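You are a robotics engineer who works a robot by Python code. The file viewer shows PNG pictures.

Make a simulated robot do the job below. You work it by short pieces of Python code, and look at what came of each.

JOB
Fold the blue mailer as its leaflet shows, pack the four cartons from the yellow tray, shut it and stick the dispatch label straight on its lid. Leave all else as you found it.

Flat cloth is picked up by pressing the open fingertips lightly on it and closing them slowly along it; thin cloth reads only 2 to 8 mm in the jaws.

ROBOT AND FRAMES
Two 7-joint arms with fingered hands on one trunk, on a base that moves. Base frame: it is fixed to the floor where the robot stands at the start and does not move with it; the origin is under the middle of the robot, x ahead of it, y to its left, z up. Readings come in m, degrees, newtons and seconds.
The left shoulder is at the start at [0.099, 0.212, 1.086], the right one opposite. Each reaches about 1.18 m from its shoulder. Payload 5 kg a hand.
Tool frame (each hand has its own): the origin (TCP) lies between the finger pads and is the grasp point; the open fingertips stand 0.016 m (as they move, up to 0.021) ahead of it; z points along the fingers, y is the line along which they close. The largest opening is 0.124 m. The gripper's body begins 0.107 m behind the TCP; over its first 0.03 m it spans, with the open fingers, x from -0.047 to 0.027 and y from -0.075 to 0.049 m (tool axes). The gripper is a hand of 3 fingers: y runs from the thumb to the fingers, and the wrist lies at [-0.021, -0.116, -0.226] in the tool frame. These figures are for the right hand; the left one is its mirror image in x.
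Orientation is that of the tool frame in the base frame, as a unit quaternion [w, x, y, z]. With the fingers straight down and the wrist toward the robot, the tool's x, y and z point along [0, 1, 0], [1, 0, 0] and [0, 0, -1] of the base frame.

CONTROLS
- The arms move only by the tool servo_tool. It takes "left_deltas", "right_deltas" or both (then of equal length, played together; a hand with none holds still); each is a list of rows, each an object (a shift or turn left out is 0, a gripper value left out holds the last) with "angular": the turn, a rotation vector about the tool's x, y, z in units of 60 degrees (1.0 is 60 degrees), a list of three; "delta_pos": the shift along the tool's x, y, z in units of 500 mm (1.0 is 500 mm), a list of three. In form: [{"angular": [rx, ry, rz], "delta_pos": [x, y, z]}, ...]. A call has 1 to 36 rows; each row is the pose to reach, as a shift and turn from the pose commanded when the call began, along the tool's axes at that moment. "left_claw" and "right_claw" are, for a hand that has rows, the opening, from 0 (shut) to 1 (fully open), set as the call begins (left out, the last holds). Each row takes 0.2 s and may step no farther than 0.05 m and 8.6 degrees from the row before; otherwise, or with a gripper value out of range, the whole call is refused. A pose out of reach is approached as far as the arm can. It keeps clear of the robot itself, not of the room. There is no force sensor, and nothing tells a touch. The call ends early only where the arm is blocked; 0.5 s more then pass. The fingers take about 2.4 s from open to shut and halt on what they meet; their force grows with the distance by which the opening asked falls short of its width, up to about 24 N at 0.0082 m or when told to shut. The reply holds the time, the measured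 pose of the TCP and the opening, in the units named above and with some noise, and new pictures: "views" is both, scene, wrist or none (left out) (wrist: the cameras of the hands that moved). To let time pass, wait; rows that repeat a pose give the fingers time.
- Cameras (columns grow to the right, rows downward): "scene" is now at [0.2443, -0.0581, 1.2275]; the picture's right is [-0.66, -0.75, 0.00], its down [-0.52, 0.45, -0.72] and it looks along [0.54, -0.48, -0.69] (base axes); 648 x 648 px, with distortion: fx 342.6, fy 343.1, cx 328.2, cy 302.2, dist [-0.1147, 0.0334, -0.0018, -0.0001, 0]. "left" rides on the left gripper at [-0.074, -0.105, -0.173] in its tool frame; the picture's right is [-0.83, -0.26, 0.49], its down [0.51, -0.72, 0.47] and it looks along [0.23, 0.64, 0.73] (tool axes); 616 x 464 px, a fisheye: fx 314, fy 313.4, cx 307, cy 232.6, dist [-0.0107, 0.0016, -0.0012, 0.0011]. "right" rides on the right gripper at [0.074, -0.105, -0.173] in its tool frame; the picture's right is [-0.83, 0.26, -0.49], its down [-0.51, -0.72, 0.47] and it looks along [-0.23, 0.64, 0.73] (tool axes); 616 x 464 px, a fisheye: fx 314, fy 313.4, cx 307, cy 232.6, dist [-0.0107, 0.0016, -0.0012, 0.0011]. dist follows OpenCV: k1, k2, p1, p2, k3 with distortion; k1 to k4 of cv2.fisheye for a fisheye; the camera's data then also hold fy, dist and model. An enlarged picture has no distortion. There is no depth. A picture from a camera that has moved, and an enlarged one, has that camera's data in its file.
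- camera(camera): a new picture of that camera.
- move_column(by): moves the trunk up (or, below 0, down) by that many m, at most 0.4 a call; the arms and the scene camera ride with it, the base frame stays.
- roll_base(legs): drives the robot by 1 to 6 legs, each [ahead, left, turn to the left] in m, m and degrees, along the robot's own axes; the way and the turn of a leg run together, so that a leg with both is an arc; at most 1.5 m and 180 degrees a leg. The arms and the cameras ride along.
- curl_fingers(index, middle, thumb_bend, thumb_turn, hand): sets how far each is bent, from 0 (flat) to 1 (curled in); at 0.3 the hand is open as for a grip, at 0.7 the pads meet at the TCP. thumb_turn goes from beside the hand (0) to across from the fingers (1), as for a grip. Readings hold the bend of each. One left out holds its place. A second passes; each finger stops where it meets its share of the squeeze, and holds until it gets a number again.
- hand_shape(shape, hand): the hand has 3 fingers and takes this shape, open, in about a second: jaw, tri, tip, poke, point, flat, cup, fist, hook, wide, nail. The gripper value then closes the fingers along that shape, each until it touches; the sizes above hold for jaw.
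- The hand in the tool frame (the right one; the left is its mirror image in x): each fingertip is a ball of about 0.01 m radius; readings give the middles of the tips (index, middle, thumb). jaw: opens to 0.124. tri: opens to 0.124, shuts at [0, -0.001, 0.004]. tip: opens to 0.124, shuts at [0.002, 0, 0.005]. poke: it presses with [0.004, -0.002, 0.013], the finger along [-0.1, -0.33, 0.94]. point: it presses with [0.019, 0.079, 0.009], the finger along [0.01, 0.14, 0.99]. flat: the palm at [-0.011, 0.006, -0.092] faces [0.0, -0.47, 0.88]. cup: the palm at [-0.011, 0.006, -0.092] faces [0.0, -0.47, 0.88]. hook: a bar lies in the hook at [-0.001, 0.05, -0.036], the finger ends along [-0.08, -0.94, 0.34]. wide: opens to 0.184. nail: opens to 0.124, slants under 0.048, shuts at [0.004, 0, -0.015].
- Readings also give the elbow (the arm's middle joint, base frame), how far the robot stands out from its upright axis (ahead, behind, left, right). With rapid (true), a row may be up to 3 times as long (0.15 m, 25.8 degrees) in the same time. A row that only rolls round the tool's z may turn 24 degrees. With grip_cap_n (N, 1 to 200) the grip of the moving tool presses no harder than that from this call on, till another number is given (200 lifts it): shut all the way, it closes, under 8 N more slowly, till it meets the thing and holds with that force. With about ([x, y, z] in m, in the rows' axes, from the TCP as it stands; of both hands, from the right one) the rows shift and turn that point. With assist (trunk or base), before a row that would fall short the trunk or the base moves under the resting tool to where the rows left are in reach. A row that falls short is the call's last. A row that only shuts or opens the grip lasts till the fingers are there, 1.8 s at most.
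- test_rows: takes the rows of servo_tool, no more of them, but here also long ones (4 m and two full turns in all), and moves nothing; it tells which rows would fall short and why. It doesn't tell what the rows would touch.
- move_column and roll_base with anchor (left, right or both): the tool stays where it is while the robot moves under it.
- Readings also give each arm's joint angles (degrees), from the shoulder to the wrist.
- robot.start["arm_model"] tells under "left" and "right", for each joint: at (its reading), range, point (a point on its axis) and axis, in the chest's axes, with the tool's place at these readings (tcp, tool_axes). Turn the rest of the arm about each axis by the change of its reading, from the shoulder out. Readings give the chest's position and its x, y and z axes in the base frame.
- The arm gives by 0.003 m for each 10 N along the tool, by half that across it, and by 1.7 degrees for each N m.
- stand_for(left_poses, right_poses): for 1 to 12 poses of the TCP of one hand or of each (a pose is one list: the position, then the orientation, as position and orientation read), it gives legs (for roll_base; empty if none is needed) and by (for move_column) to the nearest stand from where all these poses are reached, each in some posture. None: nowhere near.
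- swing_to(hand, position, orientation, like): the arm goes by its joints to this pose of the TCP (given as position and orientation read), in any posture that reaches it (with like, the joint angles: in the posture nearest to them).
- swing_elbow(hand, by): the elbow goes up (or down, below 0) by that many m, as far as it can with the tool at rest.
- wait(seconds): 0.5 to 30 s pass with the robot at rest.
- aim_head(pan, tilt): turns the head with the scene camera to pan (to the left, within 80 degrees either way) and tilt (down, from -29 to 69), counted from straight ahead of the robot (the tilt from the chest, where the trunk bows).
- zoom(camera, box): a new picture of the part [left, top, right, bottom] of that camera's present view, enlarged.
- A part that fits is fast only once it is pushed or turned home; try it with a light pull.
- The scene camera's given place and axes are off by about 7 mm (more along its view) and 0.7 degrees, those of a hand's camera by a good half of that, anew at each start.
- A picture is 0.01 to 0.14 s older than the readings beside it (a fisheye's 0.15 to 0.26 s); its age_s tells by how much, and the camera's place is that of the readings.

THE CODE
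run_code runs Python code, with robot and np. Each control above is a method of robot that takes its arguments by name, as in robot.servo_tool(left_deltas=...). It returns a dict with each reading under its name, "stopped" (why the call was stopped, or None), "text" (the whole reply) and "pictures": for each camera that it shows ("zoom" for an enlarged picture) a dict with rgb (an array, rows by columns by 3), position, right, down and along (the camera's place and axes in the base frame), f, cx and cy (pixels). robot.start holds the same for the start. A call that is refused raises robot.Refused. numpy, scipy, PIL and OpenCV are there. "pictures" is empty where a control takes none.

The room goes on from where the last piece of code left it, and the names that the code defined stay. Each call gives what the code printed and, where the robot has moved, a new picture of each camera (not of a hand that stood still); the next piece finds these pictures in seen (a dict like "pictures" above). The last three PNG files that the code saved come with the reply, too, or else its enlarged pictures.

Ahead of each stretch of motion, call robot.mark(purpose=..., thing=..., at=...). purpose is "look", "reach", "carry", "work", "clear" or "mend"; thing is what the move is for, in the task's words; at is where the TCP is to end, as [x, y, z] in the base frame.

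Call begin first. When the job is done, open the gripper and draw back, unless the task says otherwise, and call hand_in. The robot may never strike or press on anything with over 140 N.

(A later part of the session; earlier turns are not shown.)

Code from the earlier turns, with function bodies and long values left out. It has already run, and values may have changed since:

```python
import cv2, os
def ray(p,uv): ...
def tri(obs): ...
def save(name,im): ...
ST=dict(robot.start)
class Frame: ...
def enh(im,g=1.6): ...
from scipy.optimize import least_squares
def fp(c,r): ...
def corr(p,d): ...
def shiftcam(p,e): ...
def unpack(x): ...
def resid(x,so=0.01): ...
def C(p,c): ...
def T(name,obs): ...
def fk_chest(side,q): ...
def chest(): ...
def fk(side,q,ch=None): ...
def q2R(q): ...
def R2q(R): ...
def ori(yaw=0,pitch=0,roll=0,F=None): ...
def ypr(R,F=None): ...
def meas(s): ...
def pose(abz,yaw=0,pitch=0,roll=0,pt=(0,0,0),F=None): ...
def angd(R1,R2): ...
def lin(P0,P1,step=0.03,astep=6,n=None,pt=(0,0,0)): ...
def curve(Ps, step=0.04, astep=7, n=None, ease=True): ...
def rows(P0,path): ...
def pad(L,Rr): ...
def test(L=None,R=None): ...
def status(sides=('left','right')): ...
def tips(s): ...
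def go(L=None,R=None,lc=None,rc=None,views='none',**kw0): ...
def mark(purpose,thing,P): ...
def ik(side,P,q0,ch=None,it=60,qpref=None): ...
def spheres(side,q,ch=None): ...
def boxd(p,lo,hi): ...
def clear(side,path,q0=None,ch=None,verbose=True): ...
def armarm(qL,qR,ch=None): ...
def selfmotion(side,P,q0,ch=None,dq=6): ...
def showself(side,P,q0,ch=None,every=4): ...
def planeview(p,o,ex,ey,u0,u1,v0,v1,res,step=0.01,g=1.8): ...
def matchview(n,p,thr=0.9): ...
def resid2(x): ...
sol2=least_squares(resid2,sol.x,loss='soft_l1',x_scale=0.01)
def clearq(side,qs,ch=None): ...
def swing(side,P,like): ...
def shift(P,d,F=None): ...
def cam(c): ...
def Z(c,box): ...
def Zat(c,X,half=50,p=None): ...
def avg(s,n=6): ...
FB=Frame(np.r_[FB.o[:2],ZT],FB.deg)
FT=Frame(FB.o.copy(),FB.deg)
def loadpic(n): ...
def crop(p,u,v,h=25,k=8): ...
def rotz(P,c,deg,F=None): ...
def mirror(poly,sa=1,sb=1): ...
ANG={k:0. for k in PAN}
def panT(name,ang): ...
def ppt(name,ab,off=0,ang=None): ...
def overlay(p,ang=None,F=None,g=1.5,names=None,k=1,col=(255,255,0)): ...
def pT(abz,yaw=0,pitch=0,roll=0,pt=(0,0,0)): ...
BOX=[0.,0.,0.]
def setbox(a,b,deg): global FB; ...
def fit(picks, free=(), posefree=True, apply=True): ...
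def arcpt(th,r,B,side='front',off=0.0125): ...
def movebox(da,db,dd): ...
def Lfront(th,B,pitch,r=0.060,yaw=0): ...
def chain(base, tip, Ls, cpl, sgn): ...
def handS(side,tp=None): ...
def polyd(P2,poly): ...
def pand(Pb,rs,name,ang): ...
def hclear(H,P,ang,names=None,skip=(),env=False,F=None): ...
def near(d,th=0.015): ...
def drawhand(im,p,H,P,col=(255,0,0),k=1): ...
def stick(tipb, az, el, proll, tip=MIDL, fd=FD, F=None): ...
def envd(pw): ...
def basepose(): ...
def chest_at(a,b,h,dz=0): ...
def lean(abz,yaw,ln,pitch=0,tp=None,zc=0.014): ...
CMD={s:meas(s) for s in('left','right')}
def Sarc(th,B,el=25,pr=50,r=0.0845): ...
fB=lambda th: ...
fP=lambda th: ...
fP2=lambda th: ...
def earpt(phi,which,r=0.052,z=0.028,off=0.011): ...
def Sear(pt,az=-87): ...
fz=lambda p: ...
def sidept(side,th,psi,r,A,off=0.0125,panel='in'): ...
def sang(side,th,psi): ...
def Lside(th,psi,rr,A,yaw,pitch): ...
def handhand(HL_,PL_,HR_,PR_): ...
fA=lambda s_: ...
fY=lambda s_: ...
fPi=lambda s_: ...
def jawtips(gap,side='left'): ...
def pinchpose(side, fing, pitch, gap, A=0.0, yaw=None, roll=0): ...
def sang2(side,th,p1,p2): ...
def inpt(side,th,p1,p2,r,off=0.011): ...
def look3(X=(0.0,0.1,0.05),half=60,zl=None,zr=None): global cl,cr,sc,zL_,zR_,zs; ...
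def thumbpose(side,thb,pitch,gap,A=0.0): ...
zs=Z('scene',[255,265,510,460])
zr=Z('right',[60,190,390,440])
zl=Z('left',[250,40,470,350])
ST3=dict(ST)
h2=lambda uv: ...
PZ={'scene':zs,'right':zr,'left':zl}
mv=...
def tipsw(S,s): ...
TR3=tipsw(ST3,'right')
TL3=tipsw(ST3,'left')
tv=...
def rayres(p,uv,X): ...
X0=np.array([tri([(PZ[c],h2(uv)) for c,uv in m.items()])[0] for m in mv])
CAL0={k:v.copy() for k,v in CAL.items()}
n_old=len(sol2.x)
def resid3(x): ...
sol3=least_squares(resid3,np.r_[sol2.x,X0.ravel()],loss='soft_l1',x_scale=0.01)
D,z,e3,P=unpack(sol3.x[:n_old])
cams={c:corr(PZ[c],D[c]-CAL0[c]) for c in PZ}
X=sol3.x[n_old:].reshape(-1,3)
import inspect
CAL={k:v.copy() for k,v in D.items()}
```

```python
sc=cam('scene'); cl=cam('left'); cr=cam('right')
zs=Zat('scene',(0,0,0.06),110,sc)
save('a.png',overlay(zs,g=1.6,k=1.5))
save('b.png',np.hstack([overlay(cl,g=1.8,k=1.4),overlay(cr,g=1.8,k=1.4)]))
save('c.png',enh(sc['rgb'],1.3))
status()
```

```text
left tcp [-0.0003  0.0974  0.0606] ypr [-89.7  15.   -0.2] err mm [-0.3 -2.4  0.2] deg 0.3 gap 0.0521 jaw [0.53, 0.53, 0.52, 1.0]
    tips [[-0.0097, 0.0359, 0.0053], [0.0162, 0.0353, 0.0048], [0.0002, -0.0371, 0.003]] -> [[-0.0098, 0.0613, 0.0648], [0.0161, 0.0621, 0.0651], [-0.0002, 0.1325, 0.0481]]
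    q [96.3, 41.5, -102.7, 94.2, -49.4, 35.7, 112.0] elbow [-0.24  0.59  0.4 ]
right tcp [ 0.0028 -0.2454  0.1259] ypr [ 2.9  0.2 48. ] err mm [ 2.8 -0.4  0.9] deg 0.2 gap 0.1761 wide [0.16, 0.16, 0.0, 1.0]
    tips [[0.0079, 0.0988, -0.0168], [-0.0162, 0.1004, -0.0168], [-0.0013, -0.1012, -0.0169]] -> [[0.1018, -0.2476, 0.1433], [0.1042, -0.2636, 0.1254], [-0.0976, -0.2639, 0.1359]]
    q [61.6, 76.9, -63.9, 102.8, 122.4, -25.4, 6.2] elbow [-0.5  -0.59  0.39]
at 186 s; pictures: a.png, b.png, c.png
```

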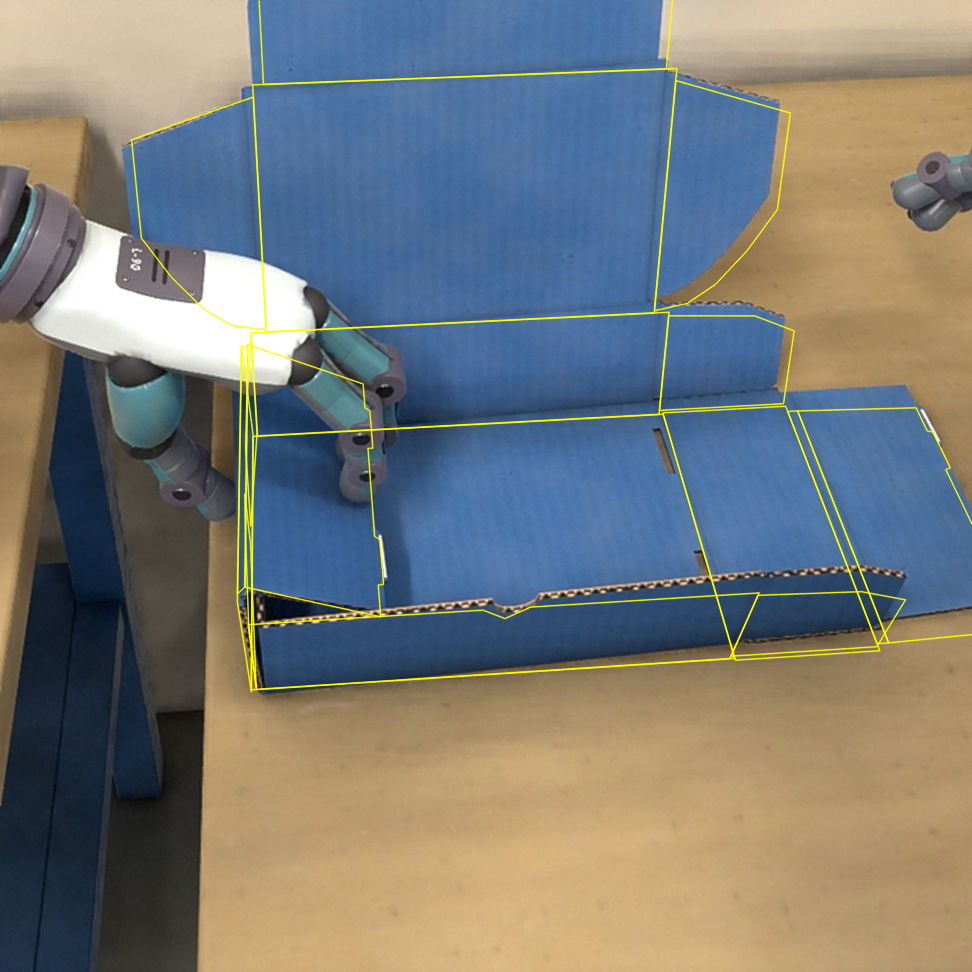

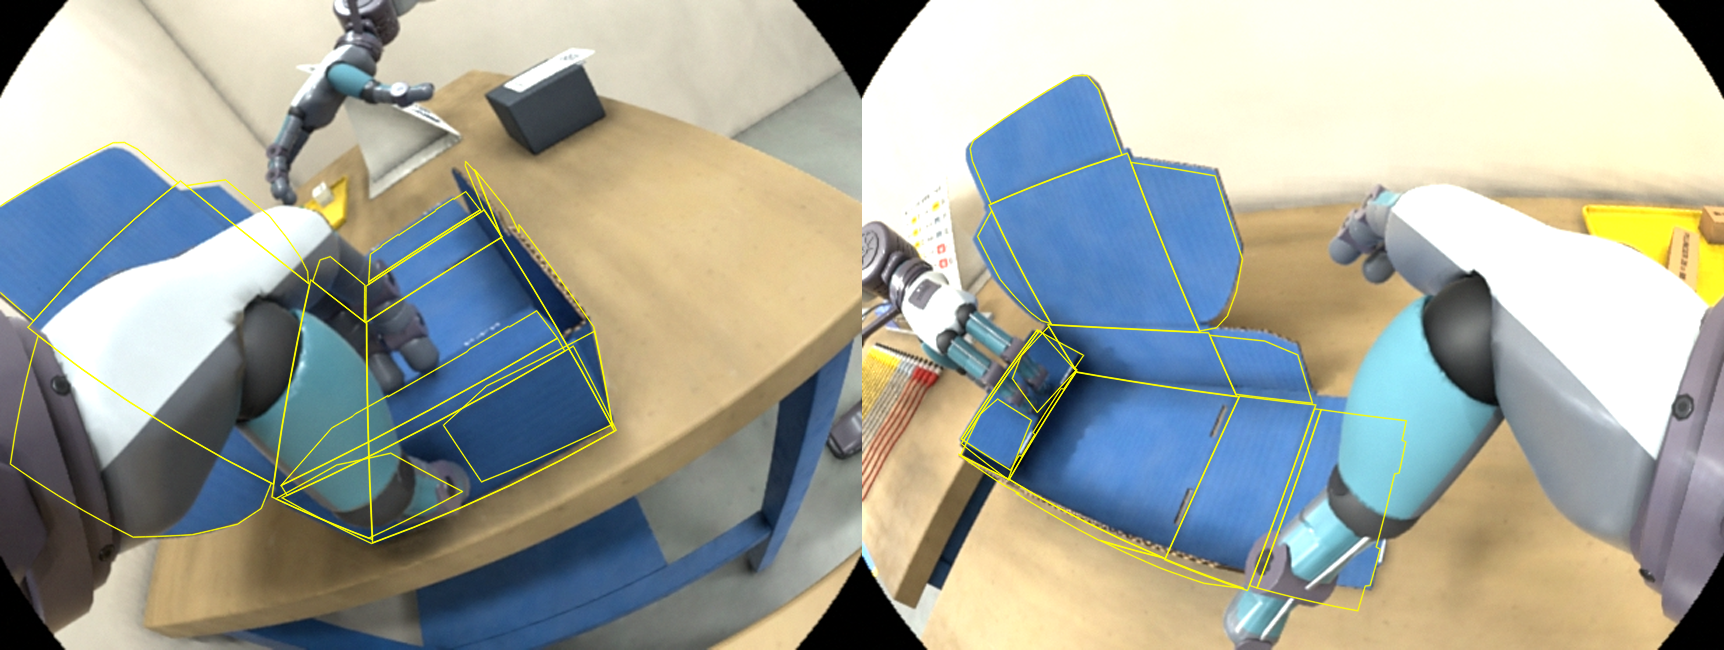

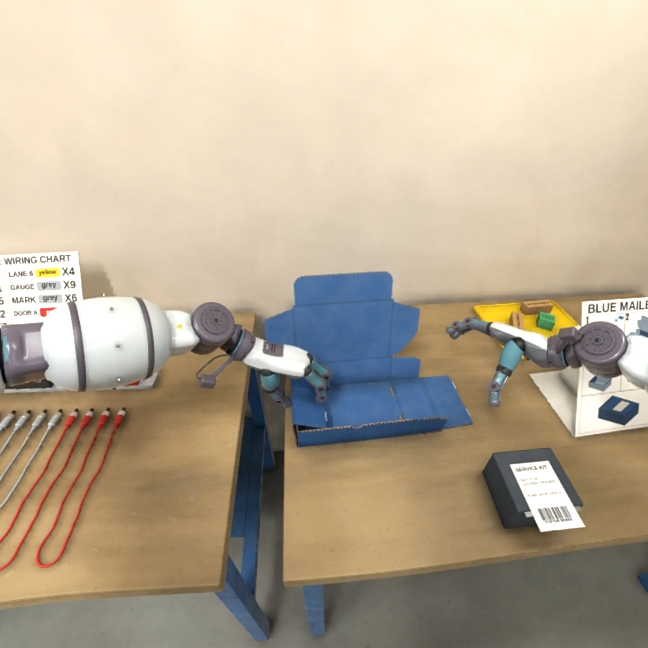

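```python
feat=[('inR',(-.0735,-.2715)),('base',(.058,-.1147)),('base',(.026,-.1147)),('base',(-.026,-.1147)),('base',(-.058,-.1147)),('front',(-.1525,.118)),('feR',(-.135,-.1925)),('beR',(.135,-.1925)),('inL',(-.0735,.2715)),('duR',(.218,-.173))]
for f,x in zip(feat,X): print(f,FB.l(x).round(4),ppt(f[0],f[1],0.0015).round(4))
```

```text
('inR', (-0.0735, -0.2715)) [-0.0568 -0.2765  0.0019] [-0.0735 -0.2715  0.003 ]
('base', (0.058, -0.1147)) [ 0.0664 -0.1133  0.0028] [ 0.058  -0.1147  0.003 ]
('base', (0.026, -0.1147)) [ 0.035  -0.115   0.0026] [ 0.026  -0.1147  0.003 ]
('base', (-0.026, -0.1147)) [-0.0172 -0.1172  0.0027] [-0.026  -0.1147  0.003 ]
('base', (-0.058, -0.1147)) [-0.049  -0.1179  0.0025] [-0.058  -0.1147  0.003 ]
('front', (-0.1525, 0.118)) [-0.0919  0.1116  0.0736] [-0.0899  0.118   0.0742]
('feR', (-0.135, -0.1925)) [-0.0767 -0.1962  0.0596] [-0.0869 -0.1925  0.057 ]
('beR', (0.135, -0.1925)) [ 0.0992 -0.1902  0.0563] [ 0.0863 -0.1925  0.057 ]
('inL', (-0.0735, 0.2715)) [-0.0716  0.0544  0.0498] [-0.0735  0.0574  0.0455]
('duR', (0.218, -0.173)) [ 0.1095 -0.1706  0.1423] [ 0.0993 -0.173   0.139 ]
at 186 s; pictures: none, as the robot has not moved
```

```python
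def fit3(pts,free=(),posefree=True):
    def unp(x):
        ang=dict(ANG); ang.update(dict(zip(free,x[3:]))); b=x[:3] if posefree else BOX
        return ang,Frame(FT.w([b[0],b[1],0]),FT.deg+b[2])
    def rs(x):
        ang,F=unp(x); r=[]
        for n,ab,off,Xw in pts: r+=list((F.w(ppt(n,ab,off,ang))-Xw)*1000)
        return np.array(r+[1e-3*(x[0]-BOX[0]),1e-3*(x[1]-BOX[1]),1e-4*(x[2]-BOX[2])])
    s=least_squares(rs,np.r_[BOX,[ANG[k] for k in free]],x_scale=[.01,.01,1]+[1]*len(free))
    print('pose',s.x[:3].round(4),{k:round(float(v),1) for k,v in zip(free,s.x[3:])},'res mm',(s.fun[:-3].reshape(-1,3)).round(1).tolist())
    if posefree: setbox(*s.x[:3])
    ANG.update(dict(zip(free,s.x[3:])))
fit3([(f[0],f[1],0.0015 if f[0]=='base' else 0,x) for f,x in zip(feat,X)],free=('front','back','inL','lid'))
save('a.png',overlay(zs,g=1.6,k=1.5))
zr1=Zat('right',(0,0,0.04),130,cr); zl1=Zat('left',(0,0,0.04),150,cl)
save('b.png',np.hstack([overlay(zl1,g=1.8,k=1.4),overlay(zr1,g=1.8,k=1.4)]))
status()
```

```text
pose [-0.0046  0.1362  1.8837] {'front': 80.2, 'back': 81.7, 'inL': 78.6, 'lid': 1.1} res mm [[-0.9, 1.3, -0.4], [0.6, -0.2, 0.2], [0.1, 0.3, 0.4], [0.3, 0.3, 0.3], [0.1, -0.3, 0.5], [0.2, 1.4, 0.4], [0.3, -1.0, -2.9], [0.1, 0.2, 0.6], [-0.4, -2.7, -1.4], [-0.3, 0.7, -3.1]]
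left tcp [-0.0005  0.0987  0.0606] ypr [-92.1  15.   -0.2] err mm [-0.4 -2.4  0.2] deg 0.3 gap 0.0521 jaw [0.53, 0.53, 0.52, 1.0]
    tips [[-0.0097, 0.0359, 0.0053], [0.0162, 0.0353, 0.0048], [0.0002, -0.0371, 0.003]] -> [[-0.0115, 0.063, 0.0648], [0.0144, 0.0628, 0.0651], [0.0009, 0.1337, 0.0481]]
    q [96.3, 41.5, -102.7, 94.2, -49.4, 35.7, 112.0] elbow [-0.22  0.6   0.4 ]
right tcp [-0.0116 -0.244   0.1259] ypr [ 0.5  0.2 48. ] err mm [ 2.8 -0.5  0.9] deg 0.2 gap 0.1761 wide [0.16, 0.16, 0.0, 1.0]
    tips [[0.0079, 0.0988, -0.0168], [-0.0162, 0.1004, -0.0168], [-0.0013, -0.1012, -0.0169]] -> [[0.0873, -0.2503, 0.1433], [0.0891, -0.2664, 0.1254], [-0.1127, -0.2583, 0.1359]]
    q [61.6, 76.9, -63.9, 102.8, 122.4, -25.4, 6.2] elbow [-0.53 -0.56  0.39]
at 186 s; pictures: a.png, b.png
```

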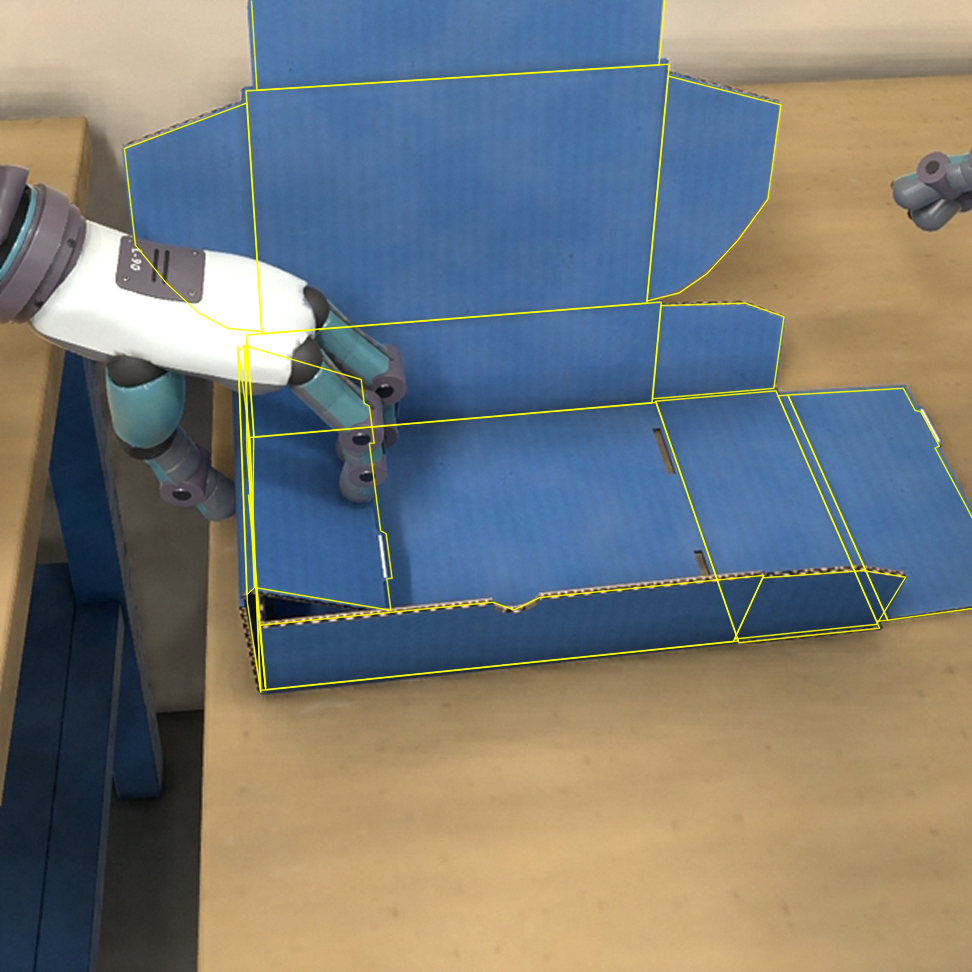

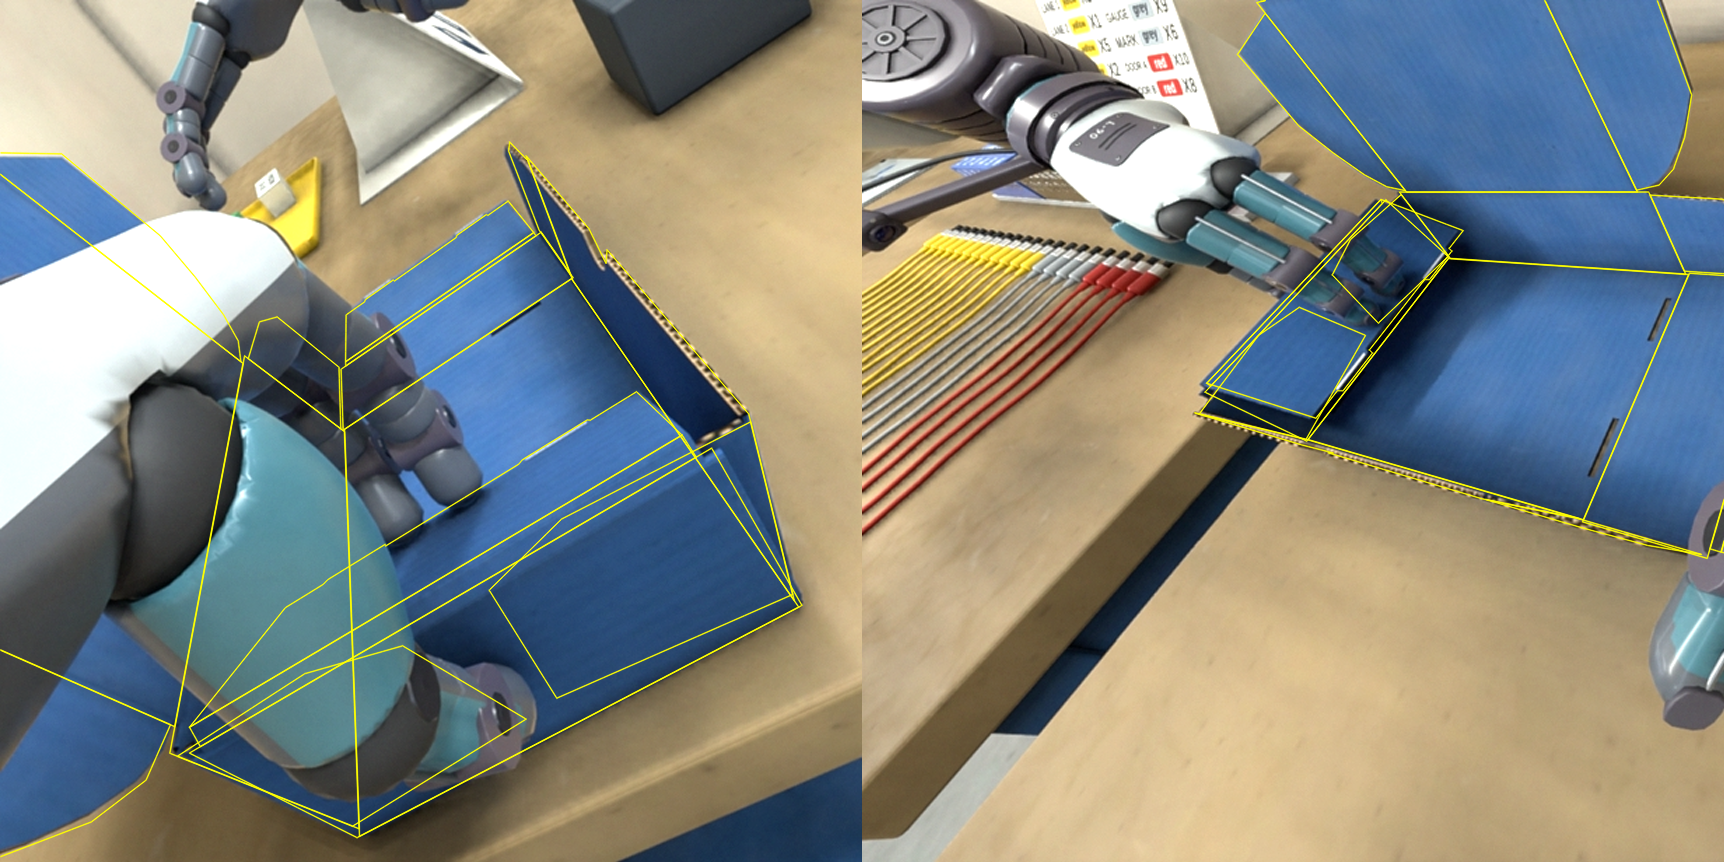

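```python
HR=handS('right'); PR=meas('right')
zh=Zat('scene',FB.l(PR[0])+[-0.02,-0.05,0.03],70,sc); zh2=Zat('left',FB.l(PR[0])+[-0.02,-0.05,0.03],80,cl)
save('a.png',np.hstack([drawhand(enh(zh['rgb'],1.4).copy(),zh,HR,PR)[16:632],drawhand(enh(zh2['rgb'],1.4).copy(),zh2,HR,PR)]))
tpR=np.array(ST['right_fingertips']); ptW=np.array([-0.002,0,-0.0168])
for roll in (48,58,68):
    for Bt,zt in ((-0.15,0.05),(-0.135,0.05),(-0.12,0.05),(-0.11,0.05),(-0.12,0.04)):
        P=pose([0,Bt,zt],0,0,roll,pt=ptW)
        res=[]
        for ear in('feR','beR'):
            for phi in range(0,90,2):
                a=dict(ANG,front=88,back=88,**{ear:phi})
                if hclear(HR,P,a,names=[ear])[ear][0]>-0.0005: break
            res.append(phi)
        a=dict(ANG,front=88,back=88)
        h=hclear(HR,P,a,names=['front','back','duR','lid','outR','inR'],env=True)
        print(roll,Bt,zt,'forced ear',res,near(h,0.03))
```

```text
48 -0.15 0.05 forced ear [18, 0] {'front': (0.0252, 'thbT'), 'back': (0.02, 'idxT'), 'duR': (0.0154, 'idx1'), 'table': (0.0299, 'midT')}
48 -0.135 0.05 forced ear [32, 0] {'front': (0.0139, 'thbT'), 'back': (0.0096, 'idxT'), 'duR': (0.0034, 'idx1'), 'lid': (0.02, 'idxT'), 'table': (0.0299, 'midT')}
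48 -0.12 0.05 forced ear [46, 2] {'front': (0.0054, 'thb2'), 'back': (0.0048, 'idx2'), 'duR': (-0.0071, 'idx1'), 'lid': (0.0106, 'idx2'), 'table': (0.0299, 'midT')}
48 -0.11 0.05 forced ear [64, 6] {'front': (-0.0002, 'thb2'), 'back': (-0.0003, 'idx1'), 'duR': (-0.0093, 'idx1'), 'lid': (0.0052, 'idx2'), 'table': (0.0299, 'midT')}
48 -0.12 0.04 forced ear [56, 22] {'front': (0.0057, 'thb2'), 'back': (0.0051, 'idx2'), 'duR': (-0.0004, 'idx1'), 'lid': (0.0153, 'idx2'), 'outR': (0.0236, 'midT'), 'table': (0.0199, 'midT')}
58 -0.15 0.05 forced ear [22, 2] {'front': (0.0252, 'thbT'), 'back': (0.0211, 'idxT'), 'duR': (0.0208, 'idx1'), 'table': (0.0285, 'midT')}
58 -0.135 0.05 forced ear [34, 4] {'front': (0.0139, 'thbT'), 'back': (0.0103, 'idxT'), 'duR': (0.0103, 'idx1'), 'lid': (0.0203, 'idxT'), 'table': (0.0285, 'midT')}
58 -0.12 0.05 forced ear [48, 16] {'front': (0.006, 'thb2'), 'back': (0.0056, 'idx2'), 'duR': (-0.0, 'idx1'), 'lid': (0.0121, 'idx2'), 'table': (0.0285, 'midT')}
58 -0.11 0.05 forced ear [60, 24] {'front': (0.0009, 'thb2'), 'back': (0.0026, 'idx1'), 'duR': (-0.0059, 'idx1'), 'lid': (0.0072, 'idx2'), 'table': (0.0285, 'midT')}
58 -0.12 0.04 forced ear [50, 30] {'front': (0.0063, 'thb2'), 'back': (0.0059, 'idx2'), 'duR': (0.0077, 'idx1'), 'lid': (0.018, 'idx2'), 'outR': (0.0224, 'midT'), 'table': (0.0185, 'midT'), 'printer': (0.0275, 'wrist')}
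68 -0.15 0.05 forced ear [26, 2] {'front': (0.0253, 'thbT'), 'back': (0.0224, 'idxT'), 'duR': (0.0219, 'idxT'), 'outR': (0.0298, 'midT'), 'table': (0.0273, 'midT'), 'printer': (0.0153, 'wrist')}
68 -0.135 0.05 forced ear [36, 14] {'front': (0.014, 'thbT'), 'back': (0.0112, 'idxT'), 'duR': (0.0151, 'idx2'), 'lid': (0.0209, 'idxT'), 'outR': (0.0298, 'midT'), 'table': (0.0273, 'midT'), 'printer': (0.0148, 'wrist')}
68 -0.12 0.05 forced ear [46, 28] {'front': (0.0065, 'thb2'), 'back': (0.006, 'idx2'), 'duR': (0.0069, 'idx1'), 'lid': (0.0133, 'idx2'), 'outR': (0.0298, 'midT'), 'table': (0.0273, 'midT'), 'printer': (0.0144, 'wrist')}
68 -0.11 0.05 forced ear [56, 36] {'front': (0.002, 'thb2'), 'back': (0.004, 'idx2'), 'duR': (0.0008, 'idx1'), 'lid': (0.0091, 'idx2'), 'table': (0.0273, 'midT'), 'printer': (0.0141, 'wrist')}
68 -0.12 0.04 forced ear [46, 32] {'front': (0.0068, 'thb2'), 'back': (0.0064, 'idx2'), 'duR': (0.0141, 'idx1'), 'lid': (0.0198, 'idx2'), 'outR': (0.0215, 'midT'), 'table': (0.0173, 'midT'), 'printer': (0.0104, 'wrist')}
at 186 s; pictures: a.png
```

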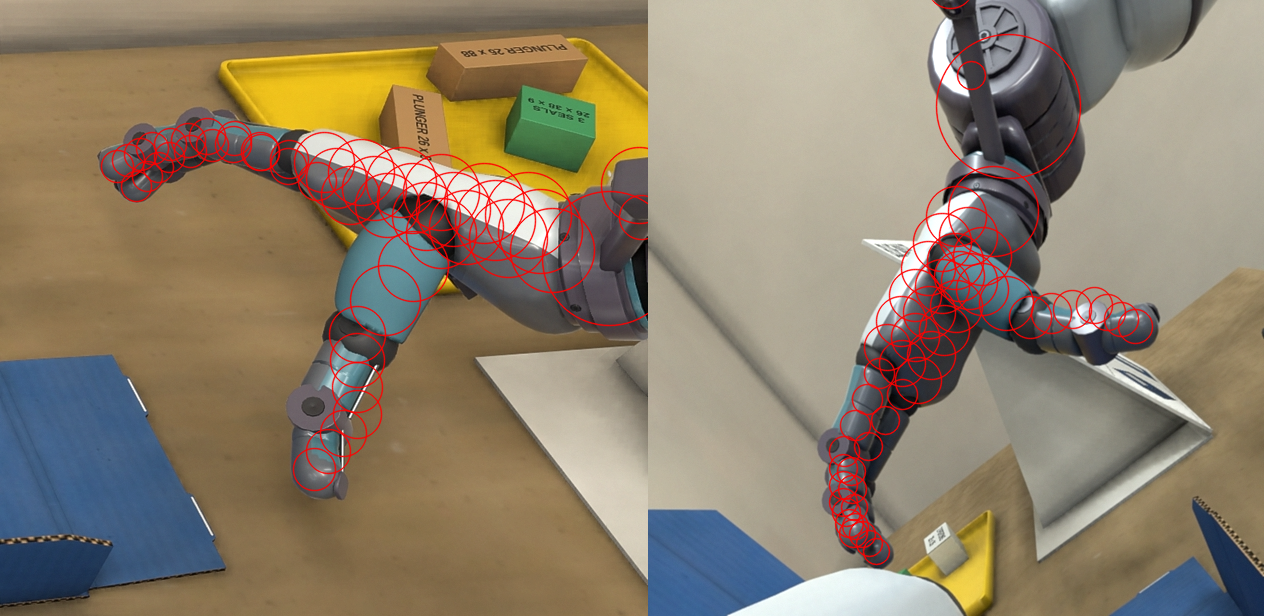

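```python
for roll in (48,55,62):
    for Bt,zt in ((-0.185,0.042),(-0.178,0.042),(-0.172,0.046),(-0.178,0.05),(-0.168,0.05)):
        P=pose([-0.0005,Bt,zt],0,0,roll,pt=np.array([-0.002,-0.0008,-0.0168]))
        h=hclear(HR,P,ANG,names=['feR','beR','duR','outR','inR'],env=True)
        print(roll,Bt,zt,near(h,0.03))
ptW=np.array([-0.002,-0.0008,-0.0168])
W1=pose([-0.0005,-0.225,0.062],0,0,53,pt=ptW); W2=pose([-0.0005,-0.205,0.044],0,0,55,pt=ptW); W3=pose([-0.0005,-0.18,0.043],0,0,55,pt=ptW)
path=curve([CMD['right'],W1,W2,W3],step=0.02) if 'step' in inspect.signature(curve).parameters else curve([CMD['right'],W1,W2,W3])
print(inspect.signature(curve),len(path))
qs=clear('right',path); print(np.array(qs).round(0))
for P in path: print(FB.l(P[0]+P[1]@ptW).round(3),near(hclear(HR,P,ANG,names=['feR','beR','duR','outR','inR'],env=True),0.02))
```

```text
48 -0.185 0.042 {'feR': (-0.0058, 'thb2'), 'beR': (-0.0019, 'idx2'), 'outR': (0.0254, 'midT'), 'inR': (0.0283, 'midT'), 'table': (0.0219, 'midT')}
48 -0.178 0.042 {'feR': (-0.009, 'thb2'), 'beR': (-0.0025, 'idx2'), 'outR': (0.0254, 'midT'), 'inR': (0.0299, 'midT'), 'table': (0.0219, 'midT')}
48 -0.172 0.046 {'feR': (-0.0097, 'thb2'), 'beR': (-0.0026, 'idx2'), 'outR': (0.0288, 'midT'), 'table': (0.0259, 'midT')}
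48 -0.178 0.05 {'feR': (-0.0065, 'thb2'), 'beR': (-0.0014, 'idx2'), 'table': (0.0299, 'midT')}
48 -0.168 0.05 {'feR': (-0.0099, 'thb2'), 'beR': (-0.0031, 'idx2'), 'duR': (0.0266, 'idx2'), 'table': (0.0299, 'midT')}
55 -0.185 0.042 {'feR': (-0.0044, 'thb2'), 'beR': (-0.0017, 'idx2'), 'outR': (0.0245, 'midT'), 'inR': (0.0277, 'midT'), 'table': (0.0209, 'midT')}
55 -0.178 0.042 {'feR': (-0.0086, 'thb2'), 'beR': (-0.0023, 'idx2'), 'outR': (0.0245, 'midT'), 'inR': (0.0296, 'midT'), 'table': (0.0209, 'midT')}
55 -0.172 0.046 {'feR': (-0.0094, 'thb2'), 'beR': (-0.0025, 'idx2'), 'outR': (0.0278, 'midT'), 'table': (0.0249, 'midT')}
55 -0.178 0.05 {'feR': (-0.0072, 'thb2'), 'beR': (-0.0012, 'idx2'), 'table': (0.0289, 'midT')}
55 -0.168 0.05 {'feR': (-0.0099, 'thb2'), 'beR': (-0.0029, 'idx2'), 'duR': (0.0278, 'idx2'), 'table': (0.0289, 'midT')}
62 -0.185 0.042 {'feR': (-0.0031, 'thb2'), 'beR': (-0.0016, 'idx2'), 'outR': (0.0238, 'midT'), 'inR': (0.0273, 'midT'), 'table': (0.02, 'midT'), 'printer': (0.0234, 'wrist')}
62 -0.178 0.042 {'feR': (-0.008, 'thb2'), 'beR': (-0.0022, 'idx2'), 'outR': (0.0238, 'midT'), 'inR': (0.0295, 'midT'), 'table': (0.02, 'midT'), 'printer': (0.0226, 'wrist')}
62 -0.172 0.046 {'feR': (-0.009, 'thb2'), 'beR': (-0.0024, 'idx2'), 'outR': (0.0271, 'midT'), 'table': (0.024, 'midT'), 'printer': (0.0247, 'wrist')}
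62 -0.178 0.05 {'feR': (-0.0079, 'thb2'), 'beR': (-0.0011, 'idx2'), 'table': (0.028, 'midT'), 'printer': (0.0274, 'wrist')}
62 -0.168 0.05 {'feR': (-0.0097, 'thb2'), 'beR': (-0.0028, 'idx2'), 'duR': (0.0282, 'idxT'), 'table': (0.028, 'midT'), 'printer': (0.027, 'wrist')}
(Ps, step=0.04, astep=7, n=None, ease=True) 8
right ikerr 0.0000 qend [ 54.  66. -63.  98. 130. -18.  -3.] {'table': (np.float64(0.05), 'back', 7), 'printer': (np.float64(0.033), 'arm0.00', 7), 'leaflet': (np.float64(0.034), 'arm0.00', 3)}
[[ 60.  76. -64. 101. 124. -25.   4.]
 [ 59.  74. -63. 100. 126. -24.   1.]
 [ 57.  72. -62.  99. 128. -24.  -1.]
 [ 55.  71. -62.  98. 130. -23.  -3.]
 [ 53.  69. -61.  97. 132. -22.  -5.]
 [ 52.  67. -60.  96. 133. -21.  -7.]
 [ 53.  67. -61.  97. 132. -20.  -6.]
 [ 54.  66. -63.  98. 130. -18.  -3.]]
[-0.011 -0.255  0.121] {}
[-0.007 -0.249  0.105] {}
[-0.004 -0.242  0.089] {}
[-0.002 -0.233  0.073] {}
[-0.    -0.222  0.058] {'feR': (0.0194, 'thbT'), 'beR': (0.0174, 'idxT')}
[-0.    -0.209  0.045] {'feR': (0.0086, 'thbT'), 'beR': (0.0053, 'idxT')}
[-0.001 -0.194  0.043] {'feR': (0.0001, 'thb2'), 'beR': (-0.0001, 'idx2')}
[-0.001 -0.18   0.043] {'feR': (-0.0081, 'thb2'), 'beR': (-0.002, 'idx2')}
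at 186 s; pictures: none, as the robot has not moved
```

```python
W1=pose([-0.001,-0.228,0.068],0,0,53,pt=ptW); W2=pose([-0.001,-0.21,0.05],0,0,55,pt=ptW); W3=pose([-0.001,-0.192,0.046],0,0,56,pt=ptW)
path=curve([CMD['right'],W1,W2,W3],step=0.025)
mark('reach','right ears of the mailer',W3)
r=go(R=path,rc=1.0)
status(['right'])
HR=handS('right')
def look(X=(0,0,0.05),hs=70,hl=130,hr=130,hands=False,ov=True,names=None):
    global sc,cl,cr,zs,zL_,zR_
    sc=cam('scene'); cl=cam('left'); cr=cam('right'); zs=Zat('scene',X,hs,sc); zL_=Zat('left',X,hl,cl); zR_=Zat('right',X,hr,cr)
    ims=[(overlay(z,g=g,names=names) if ov else enh(z['rgb'],g)) for z,g in((zs,1.6),(zL_,1.8),(zR_,1.8))]
    ims=[cv2.resize(i,(640,640)) for i in ims]
    save('a.png',np.hstack(ims))
look((0,-0.16,0.04),65,90,170)
```

```text
right tcp [ 0.0015 -0.1768  0.0399] ypr [ 0.5 -0.1 55.7] err mm [1.7 0.2 1.6] deg 0.6 gap 0.1839 wide [0.15, 0.16, 0.0, 1.0]
    tips [[0.0083, 0.1006, -0.0188], [-0.0163, 0.1009, -0.0179], [0.0, -0.1041, -0.0208]] -> [[0.1023, -0.1868, 0.0571], [0.1026, -0.1999, 0.0363], [-0.1024, -0.1948, 0.0519]]
    q [52.8, 66.7, -61.5, 96.8, 133.4, -20.6, -6.9] elbow [-0.5  -0.54  0.31]
at 188 s; pictures: scene, right, a.png
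```

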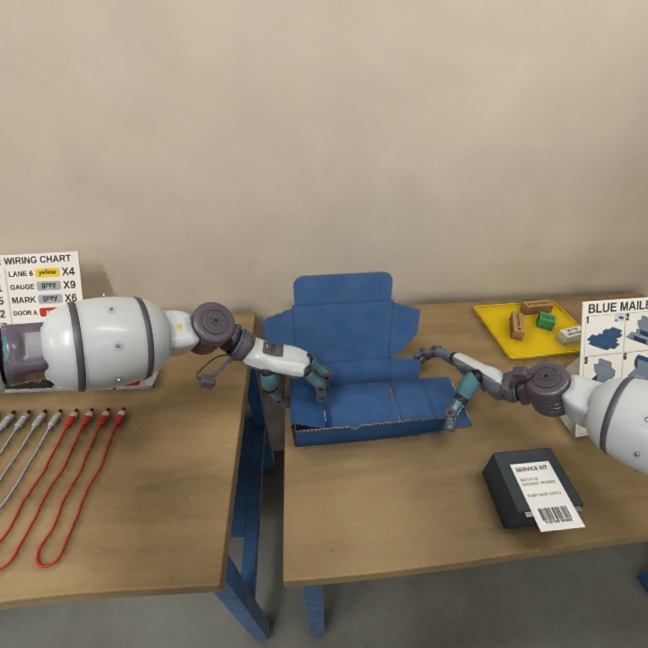

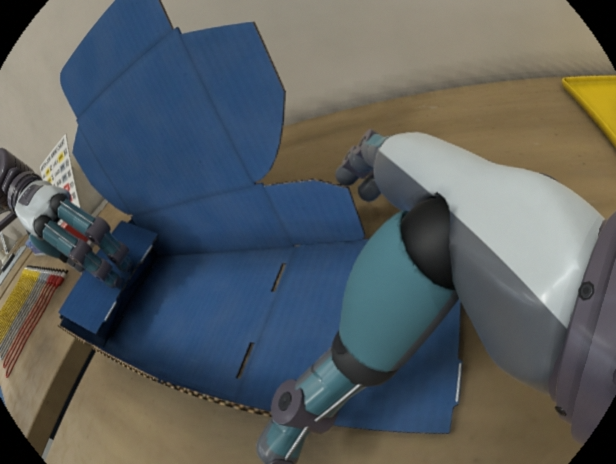

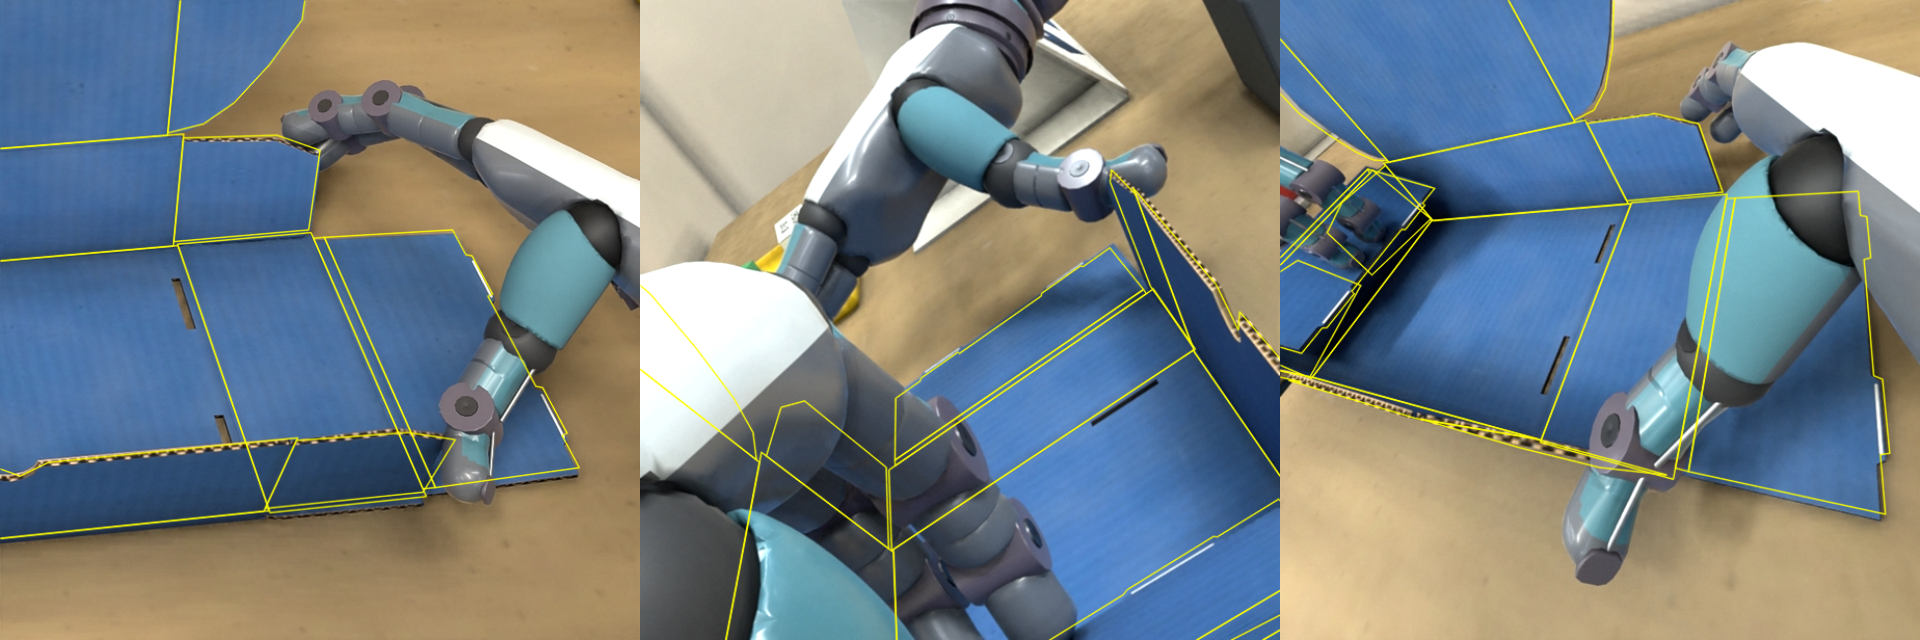

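```python
HJ=handS('right',[[0.009,0.071,0.004],[-0.016,0.072,0.005],[0,-0.072,0.002]])
ptJ=np.array([0,0,0.003])
def forced(H,P,ear,a0):
    ok=None
    for phi in np.arange(0,130,1.):
        a=dict(a0,**{ear:phi}); d,n=hclear(H,P,a,names=[ear])[ear]
        if d>-0.0003 and phi>10: return phi,n
for Bt,zt in ((-0.182,0.048),(-0.17,0.05),(-0.16,0.052),(-0.15,0.052),(-0.14,0.052)):
    P=pose([-0.001,Bt,zt],0,0,56,pt=ptJ); a0=dict(ANG,front=88,back=88)
    print(Bt,zt,[[ (phi,hclear(HJ,P,dict(a0,**{e:phi}),names=[e])[e]) for phi in (20,30,40,50)] for e in('feR','beR')],near(hclear(HJ,P,a0,names=['duR','outR'],env=True),0.025))
```

```text
-0.182 0.048 [[(20, (0.0025, 'thbT')), (30, (0.0133, 'thbT')), (40, (0.0233, 'thbT')), (50, (0.0323, 'thbT'))], [(20, (-0.0013, 'idxT')), (30, (0.0087, 'idxT')), (40, (0.0181, 'idxT')), (50, (0.0266, 'idxT'))]] {'outR': (0.0211, 'midT'), 'table': (0.0241, 'midT')}
-0.17 0.05 [[(20, (-0.0017, 'thbT')), (30, (0.0072, 'thbT')), (40, (0.0156, 'thbT')), (50, (0.023, 'thbT'))], [(20, (-0.0055, 'idxT')), (30, (0.0026, 'idxT')), (40, (0.0103, 'idxT')), (50, (0.0173, 'idxT'))]] {'outR': (0.0231, 'midT')}
-0.16 0.052 [[(20, (-0.0052, 'thbT')), (30, (0.0022, 'thbT')), (40, (0.0091, 'thbT')), (50, (0.0153, 'thbT'))], [(20, (-0.009, 'idxT')), (30, (-0.0025, 'idxT')), (40, (0.0038, 'idxT')), (50, (0.0096, 'idxT'))]] {'duR': (0.0242, 'idxT')}
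-0.15 0.052 [[(20, (-0.0086, 'thbT')), (30, (-0.0028, 'thbT')), (40, (0.0026, 'thbT')), (50, (0.0076, 'thbT'))], [(20, (-0.0108, 'idx2')), (30, (-0.0075, 'idxT')), (40, (-0.0026, 'idxT')), (50, (0.002, 'idxT'))]] {'duR': (0.0183, 'idxT')}
-0.14 0.052 [[(20, (-0.012, 'thbT')), (30, (-0.0078, 'thbT')), (40, (-0.0038, 'thbT')), (50, (-0.0, 'thbT'))], [(20, (-0.0101, 'idx2')), (30, (-0.01, 'idx2')), (40, (-0.0091, 'idxT')), (50, (-0.0057, 'idxT'))]] {'duR': (0.0132, 'idx2')}
at 188 s; pictures: none, as the robot has not moved
```

```python
Pa=pose([-0.001,-0.184,0.046],0,0,56); Pb=pose([-0.001,-0.181,0.050],0,0,56); Pc=pose([-0.001,-0.1545,0.053],0,0,56)
path=lin(CMD['right'],Pa,n=3)+lin(Pa,Pb,n=2)+lin(Pb,Pc,n=5)
mark('work','right ears and walls of the mailer',Pc)
r=go(R=path,rc=0.675)
status()
HR=handS('right')
ANG.update(feR=33,beR=42,front=87,back=87)
look((0,-0.02,0.05),95,170,170)
```

```text
left tcp [-0.0003  0.1004  0.0599] ypr [-92.1  14.9  -0.2] err mm [-0.2 -0.6 -0.5] deg 0.3 gap 0.0525 jaw [0.53, 0.53, 0.53, 1.0]
    tips [[-0.0097, 0.0359, 0.0053], [0.0162, 0.0353, 0.0048], [0.0001, -0.0366, 0.0034]] -> [[-0.0113, 0.0648, 0.0641], [0.0146, 0.0645, 0.0643], [0.001, 0.1349, 0.0472]]
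    q [96.4, 41.6, -102.8, 94.3, -49.4, 35.7, 112.1] elbow [-0.22  0.6   0.4 ]
right tcp [ 0.0001 -0.1541  0.0528] ypr [ 0.3 -0.1 55.7] err mm [ 1.1  0.4 -0.2] deg 0.4 gap 0.1023 wide [0.42, 0.42, 0.33, 0.98]
    tips [[0.0084, 0.0529, 0.0067], [-0.0164, 0.0522, 0.0048], [-0.0005, -0.0664, 0.0032]] -> [[0.053, -0.1436, 0.0559], [0.0523, -0.1591, 0.0365], [-0.0663, -0.152, 0.0507]]
    q [56.3, 67.0, -65.1, 99.8, 128.5, -17.8, -0.2] elbow [-0.49 -0.54  0.32]
at 191 s; pictures: scene, right, a.png
```

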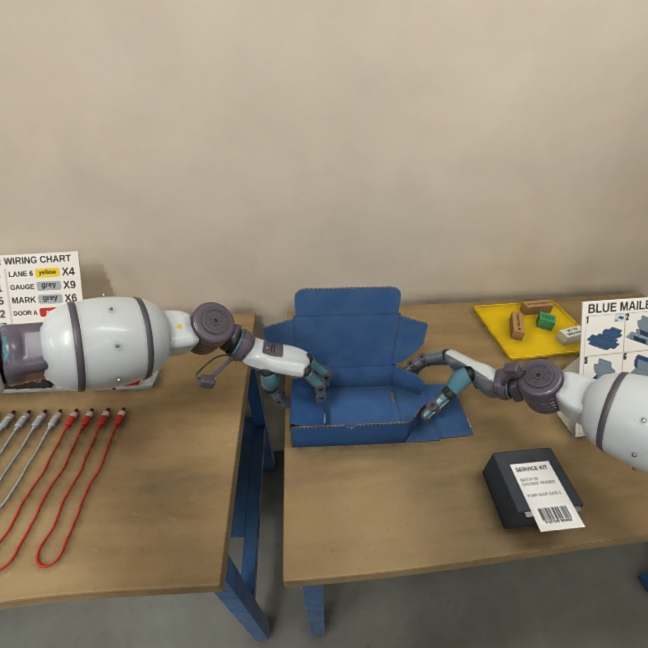

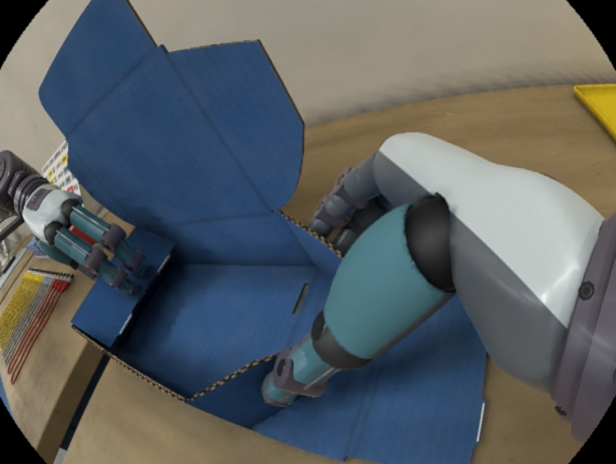

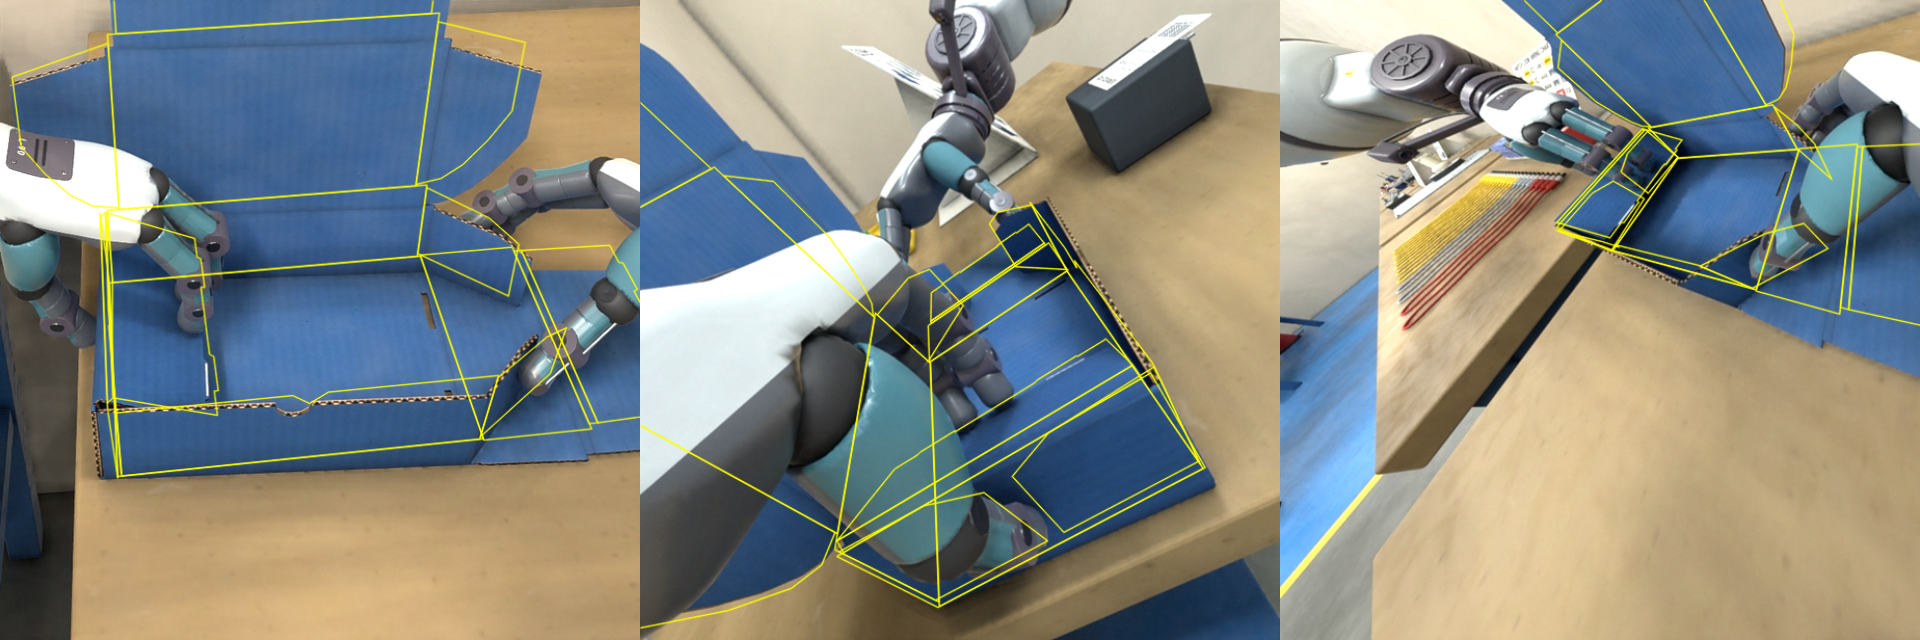

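```python
z1=Zat('scene',(0,0.07,0.05),50,sc); z2=Zat('scene',(0,-0.12,0.05),55,sc); z3=Zat('scene',(0.07,0,0.2),90,sc)
save('a.png',np.hstack([enh(z1['rgb'],1.7),enh(z2['rgb'],1.7)]))
z4=Zat('left',(-0.06,0.0,0.04),100,cl); z5=Zat('right',(-0.02,0.0,0.04),130,cr)
save('b.png',np.hstack([enh(z4['rgb'],2),enh(z5['rgb'],2)]))
save('c.png',enh(z3['rgb'],1.5))
print(z1['rgb'].shape,z4['rgb'].shape,z5['rgb'].shape)
```

```text
(648, 648, 3) (616, 616, 3) (616, 616, 3)
at 191 s; pictures: a.png, b.png, c.png
```

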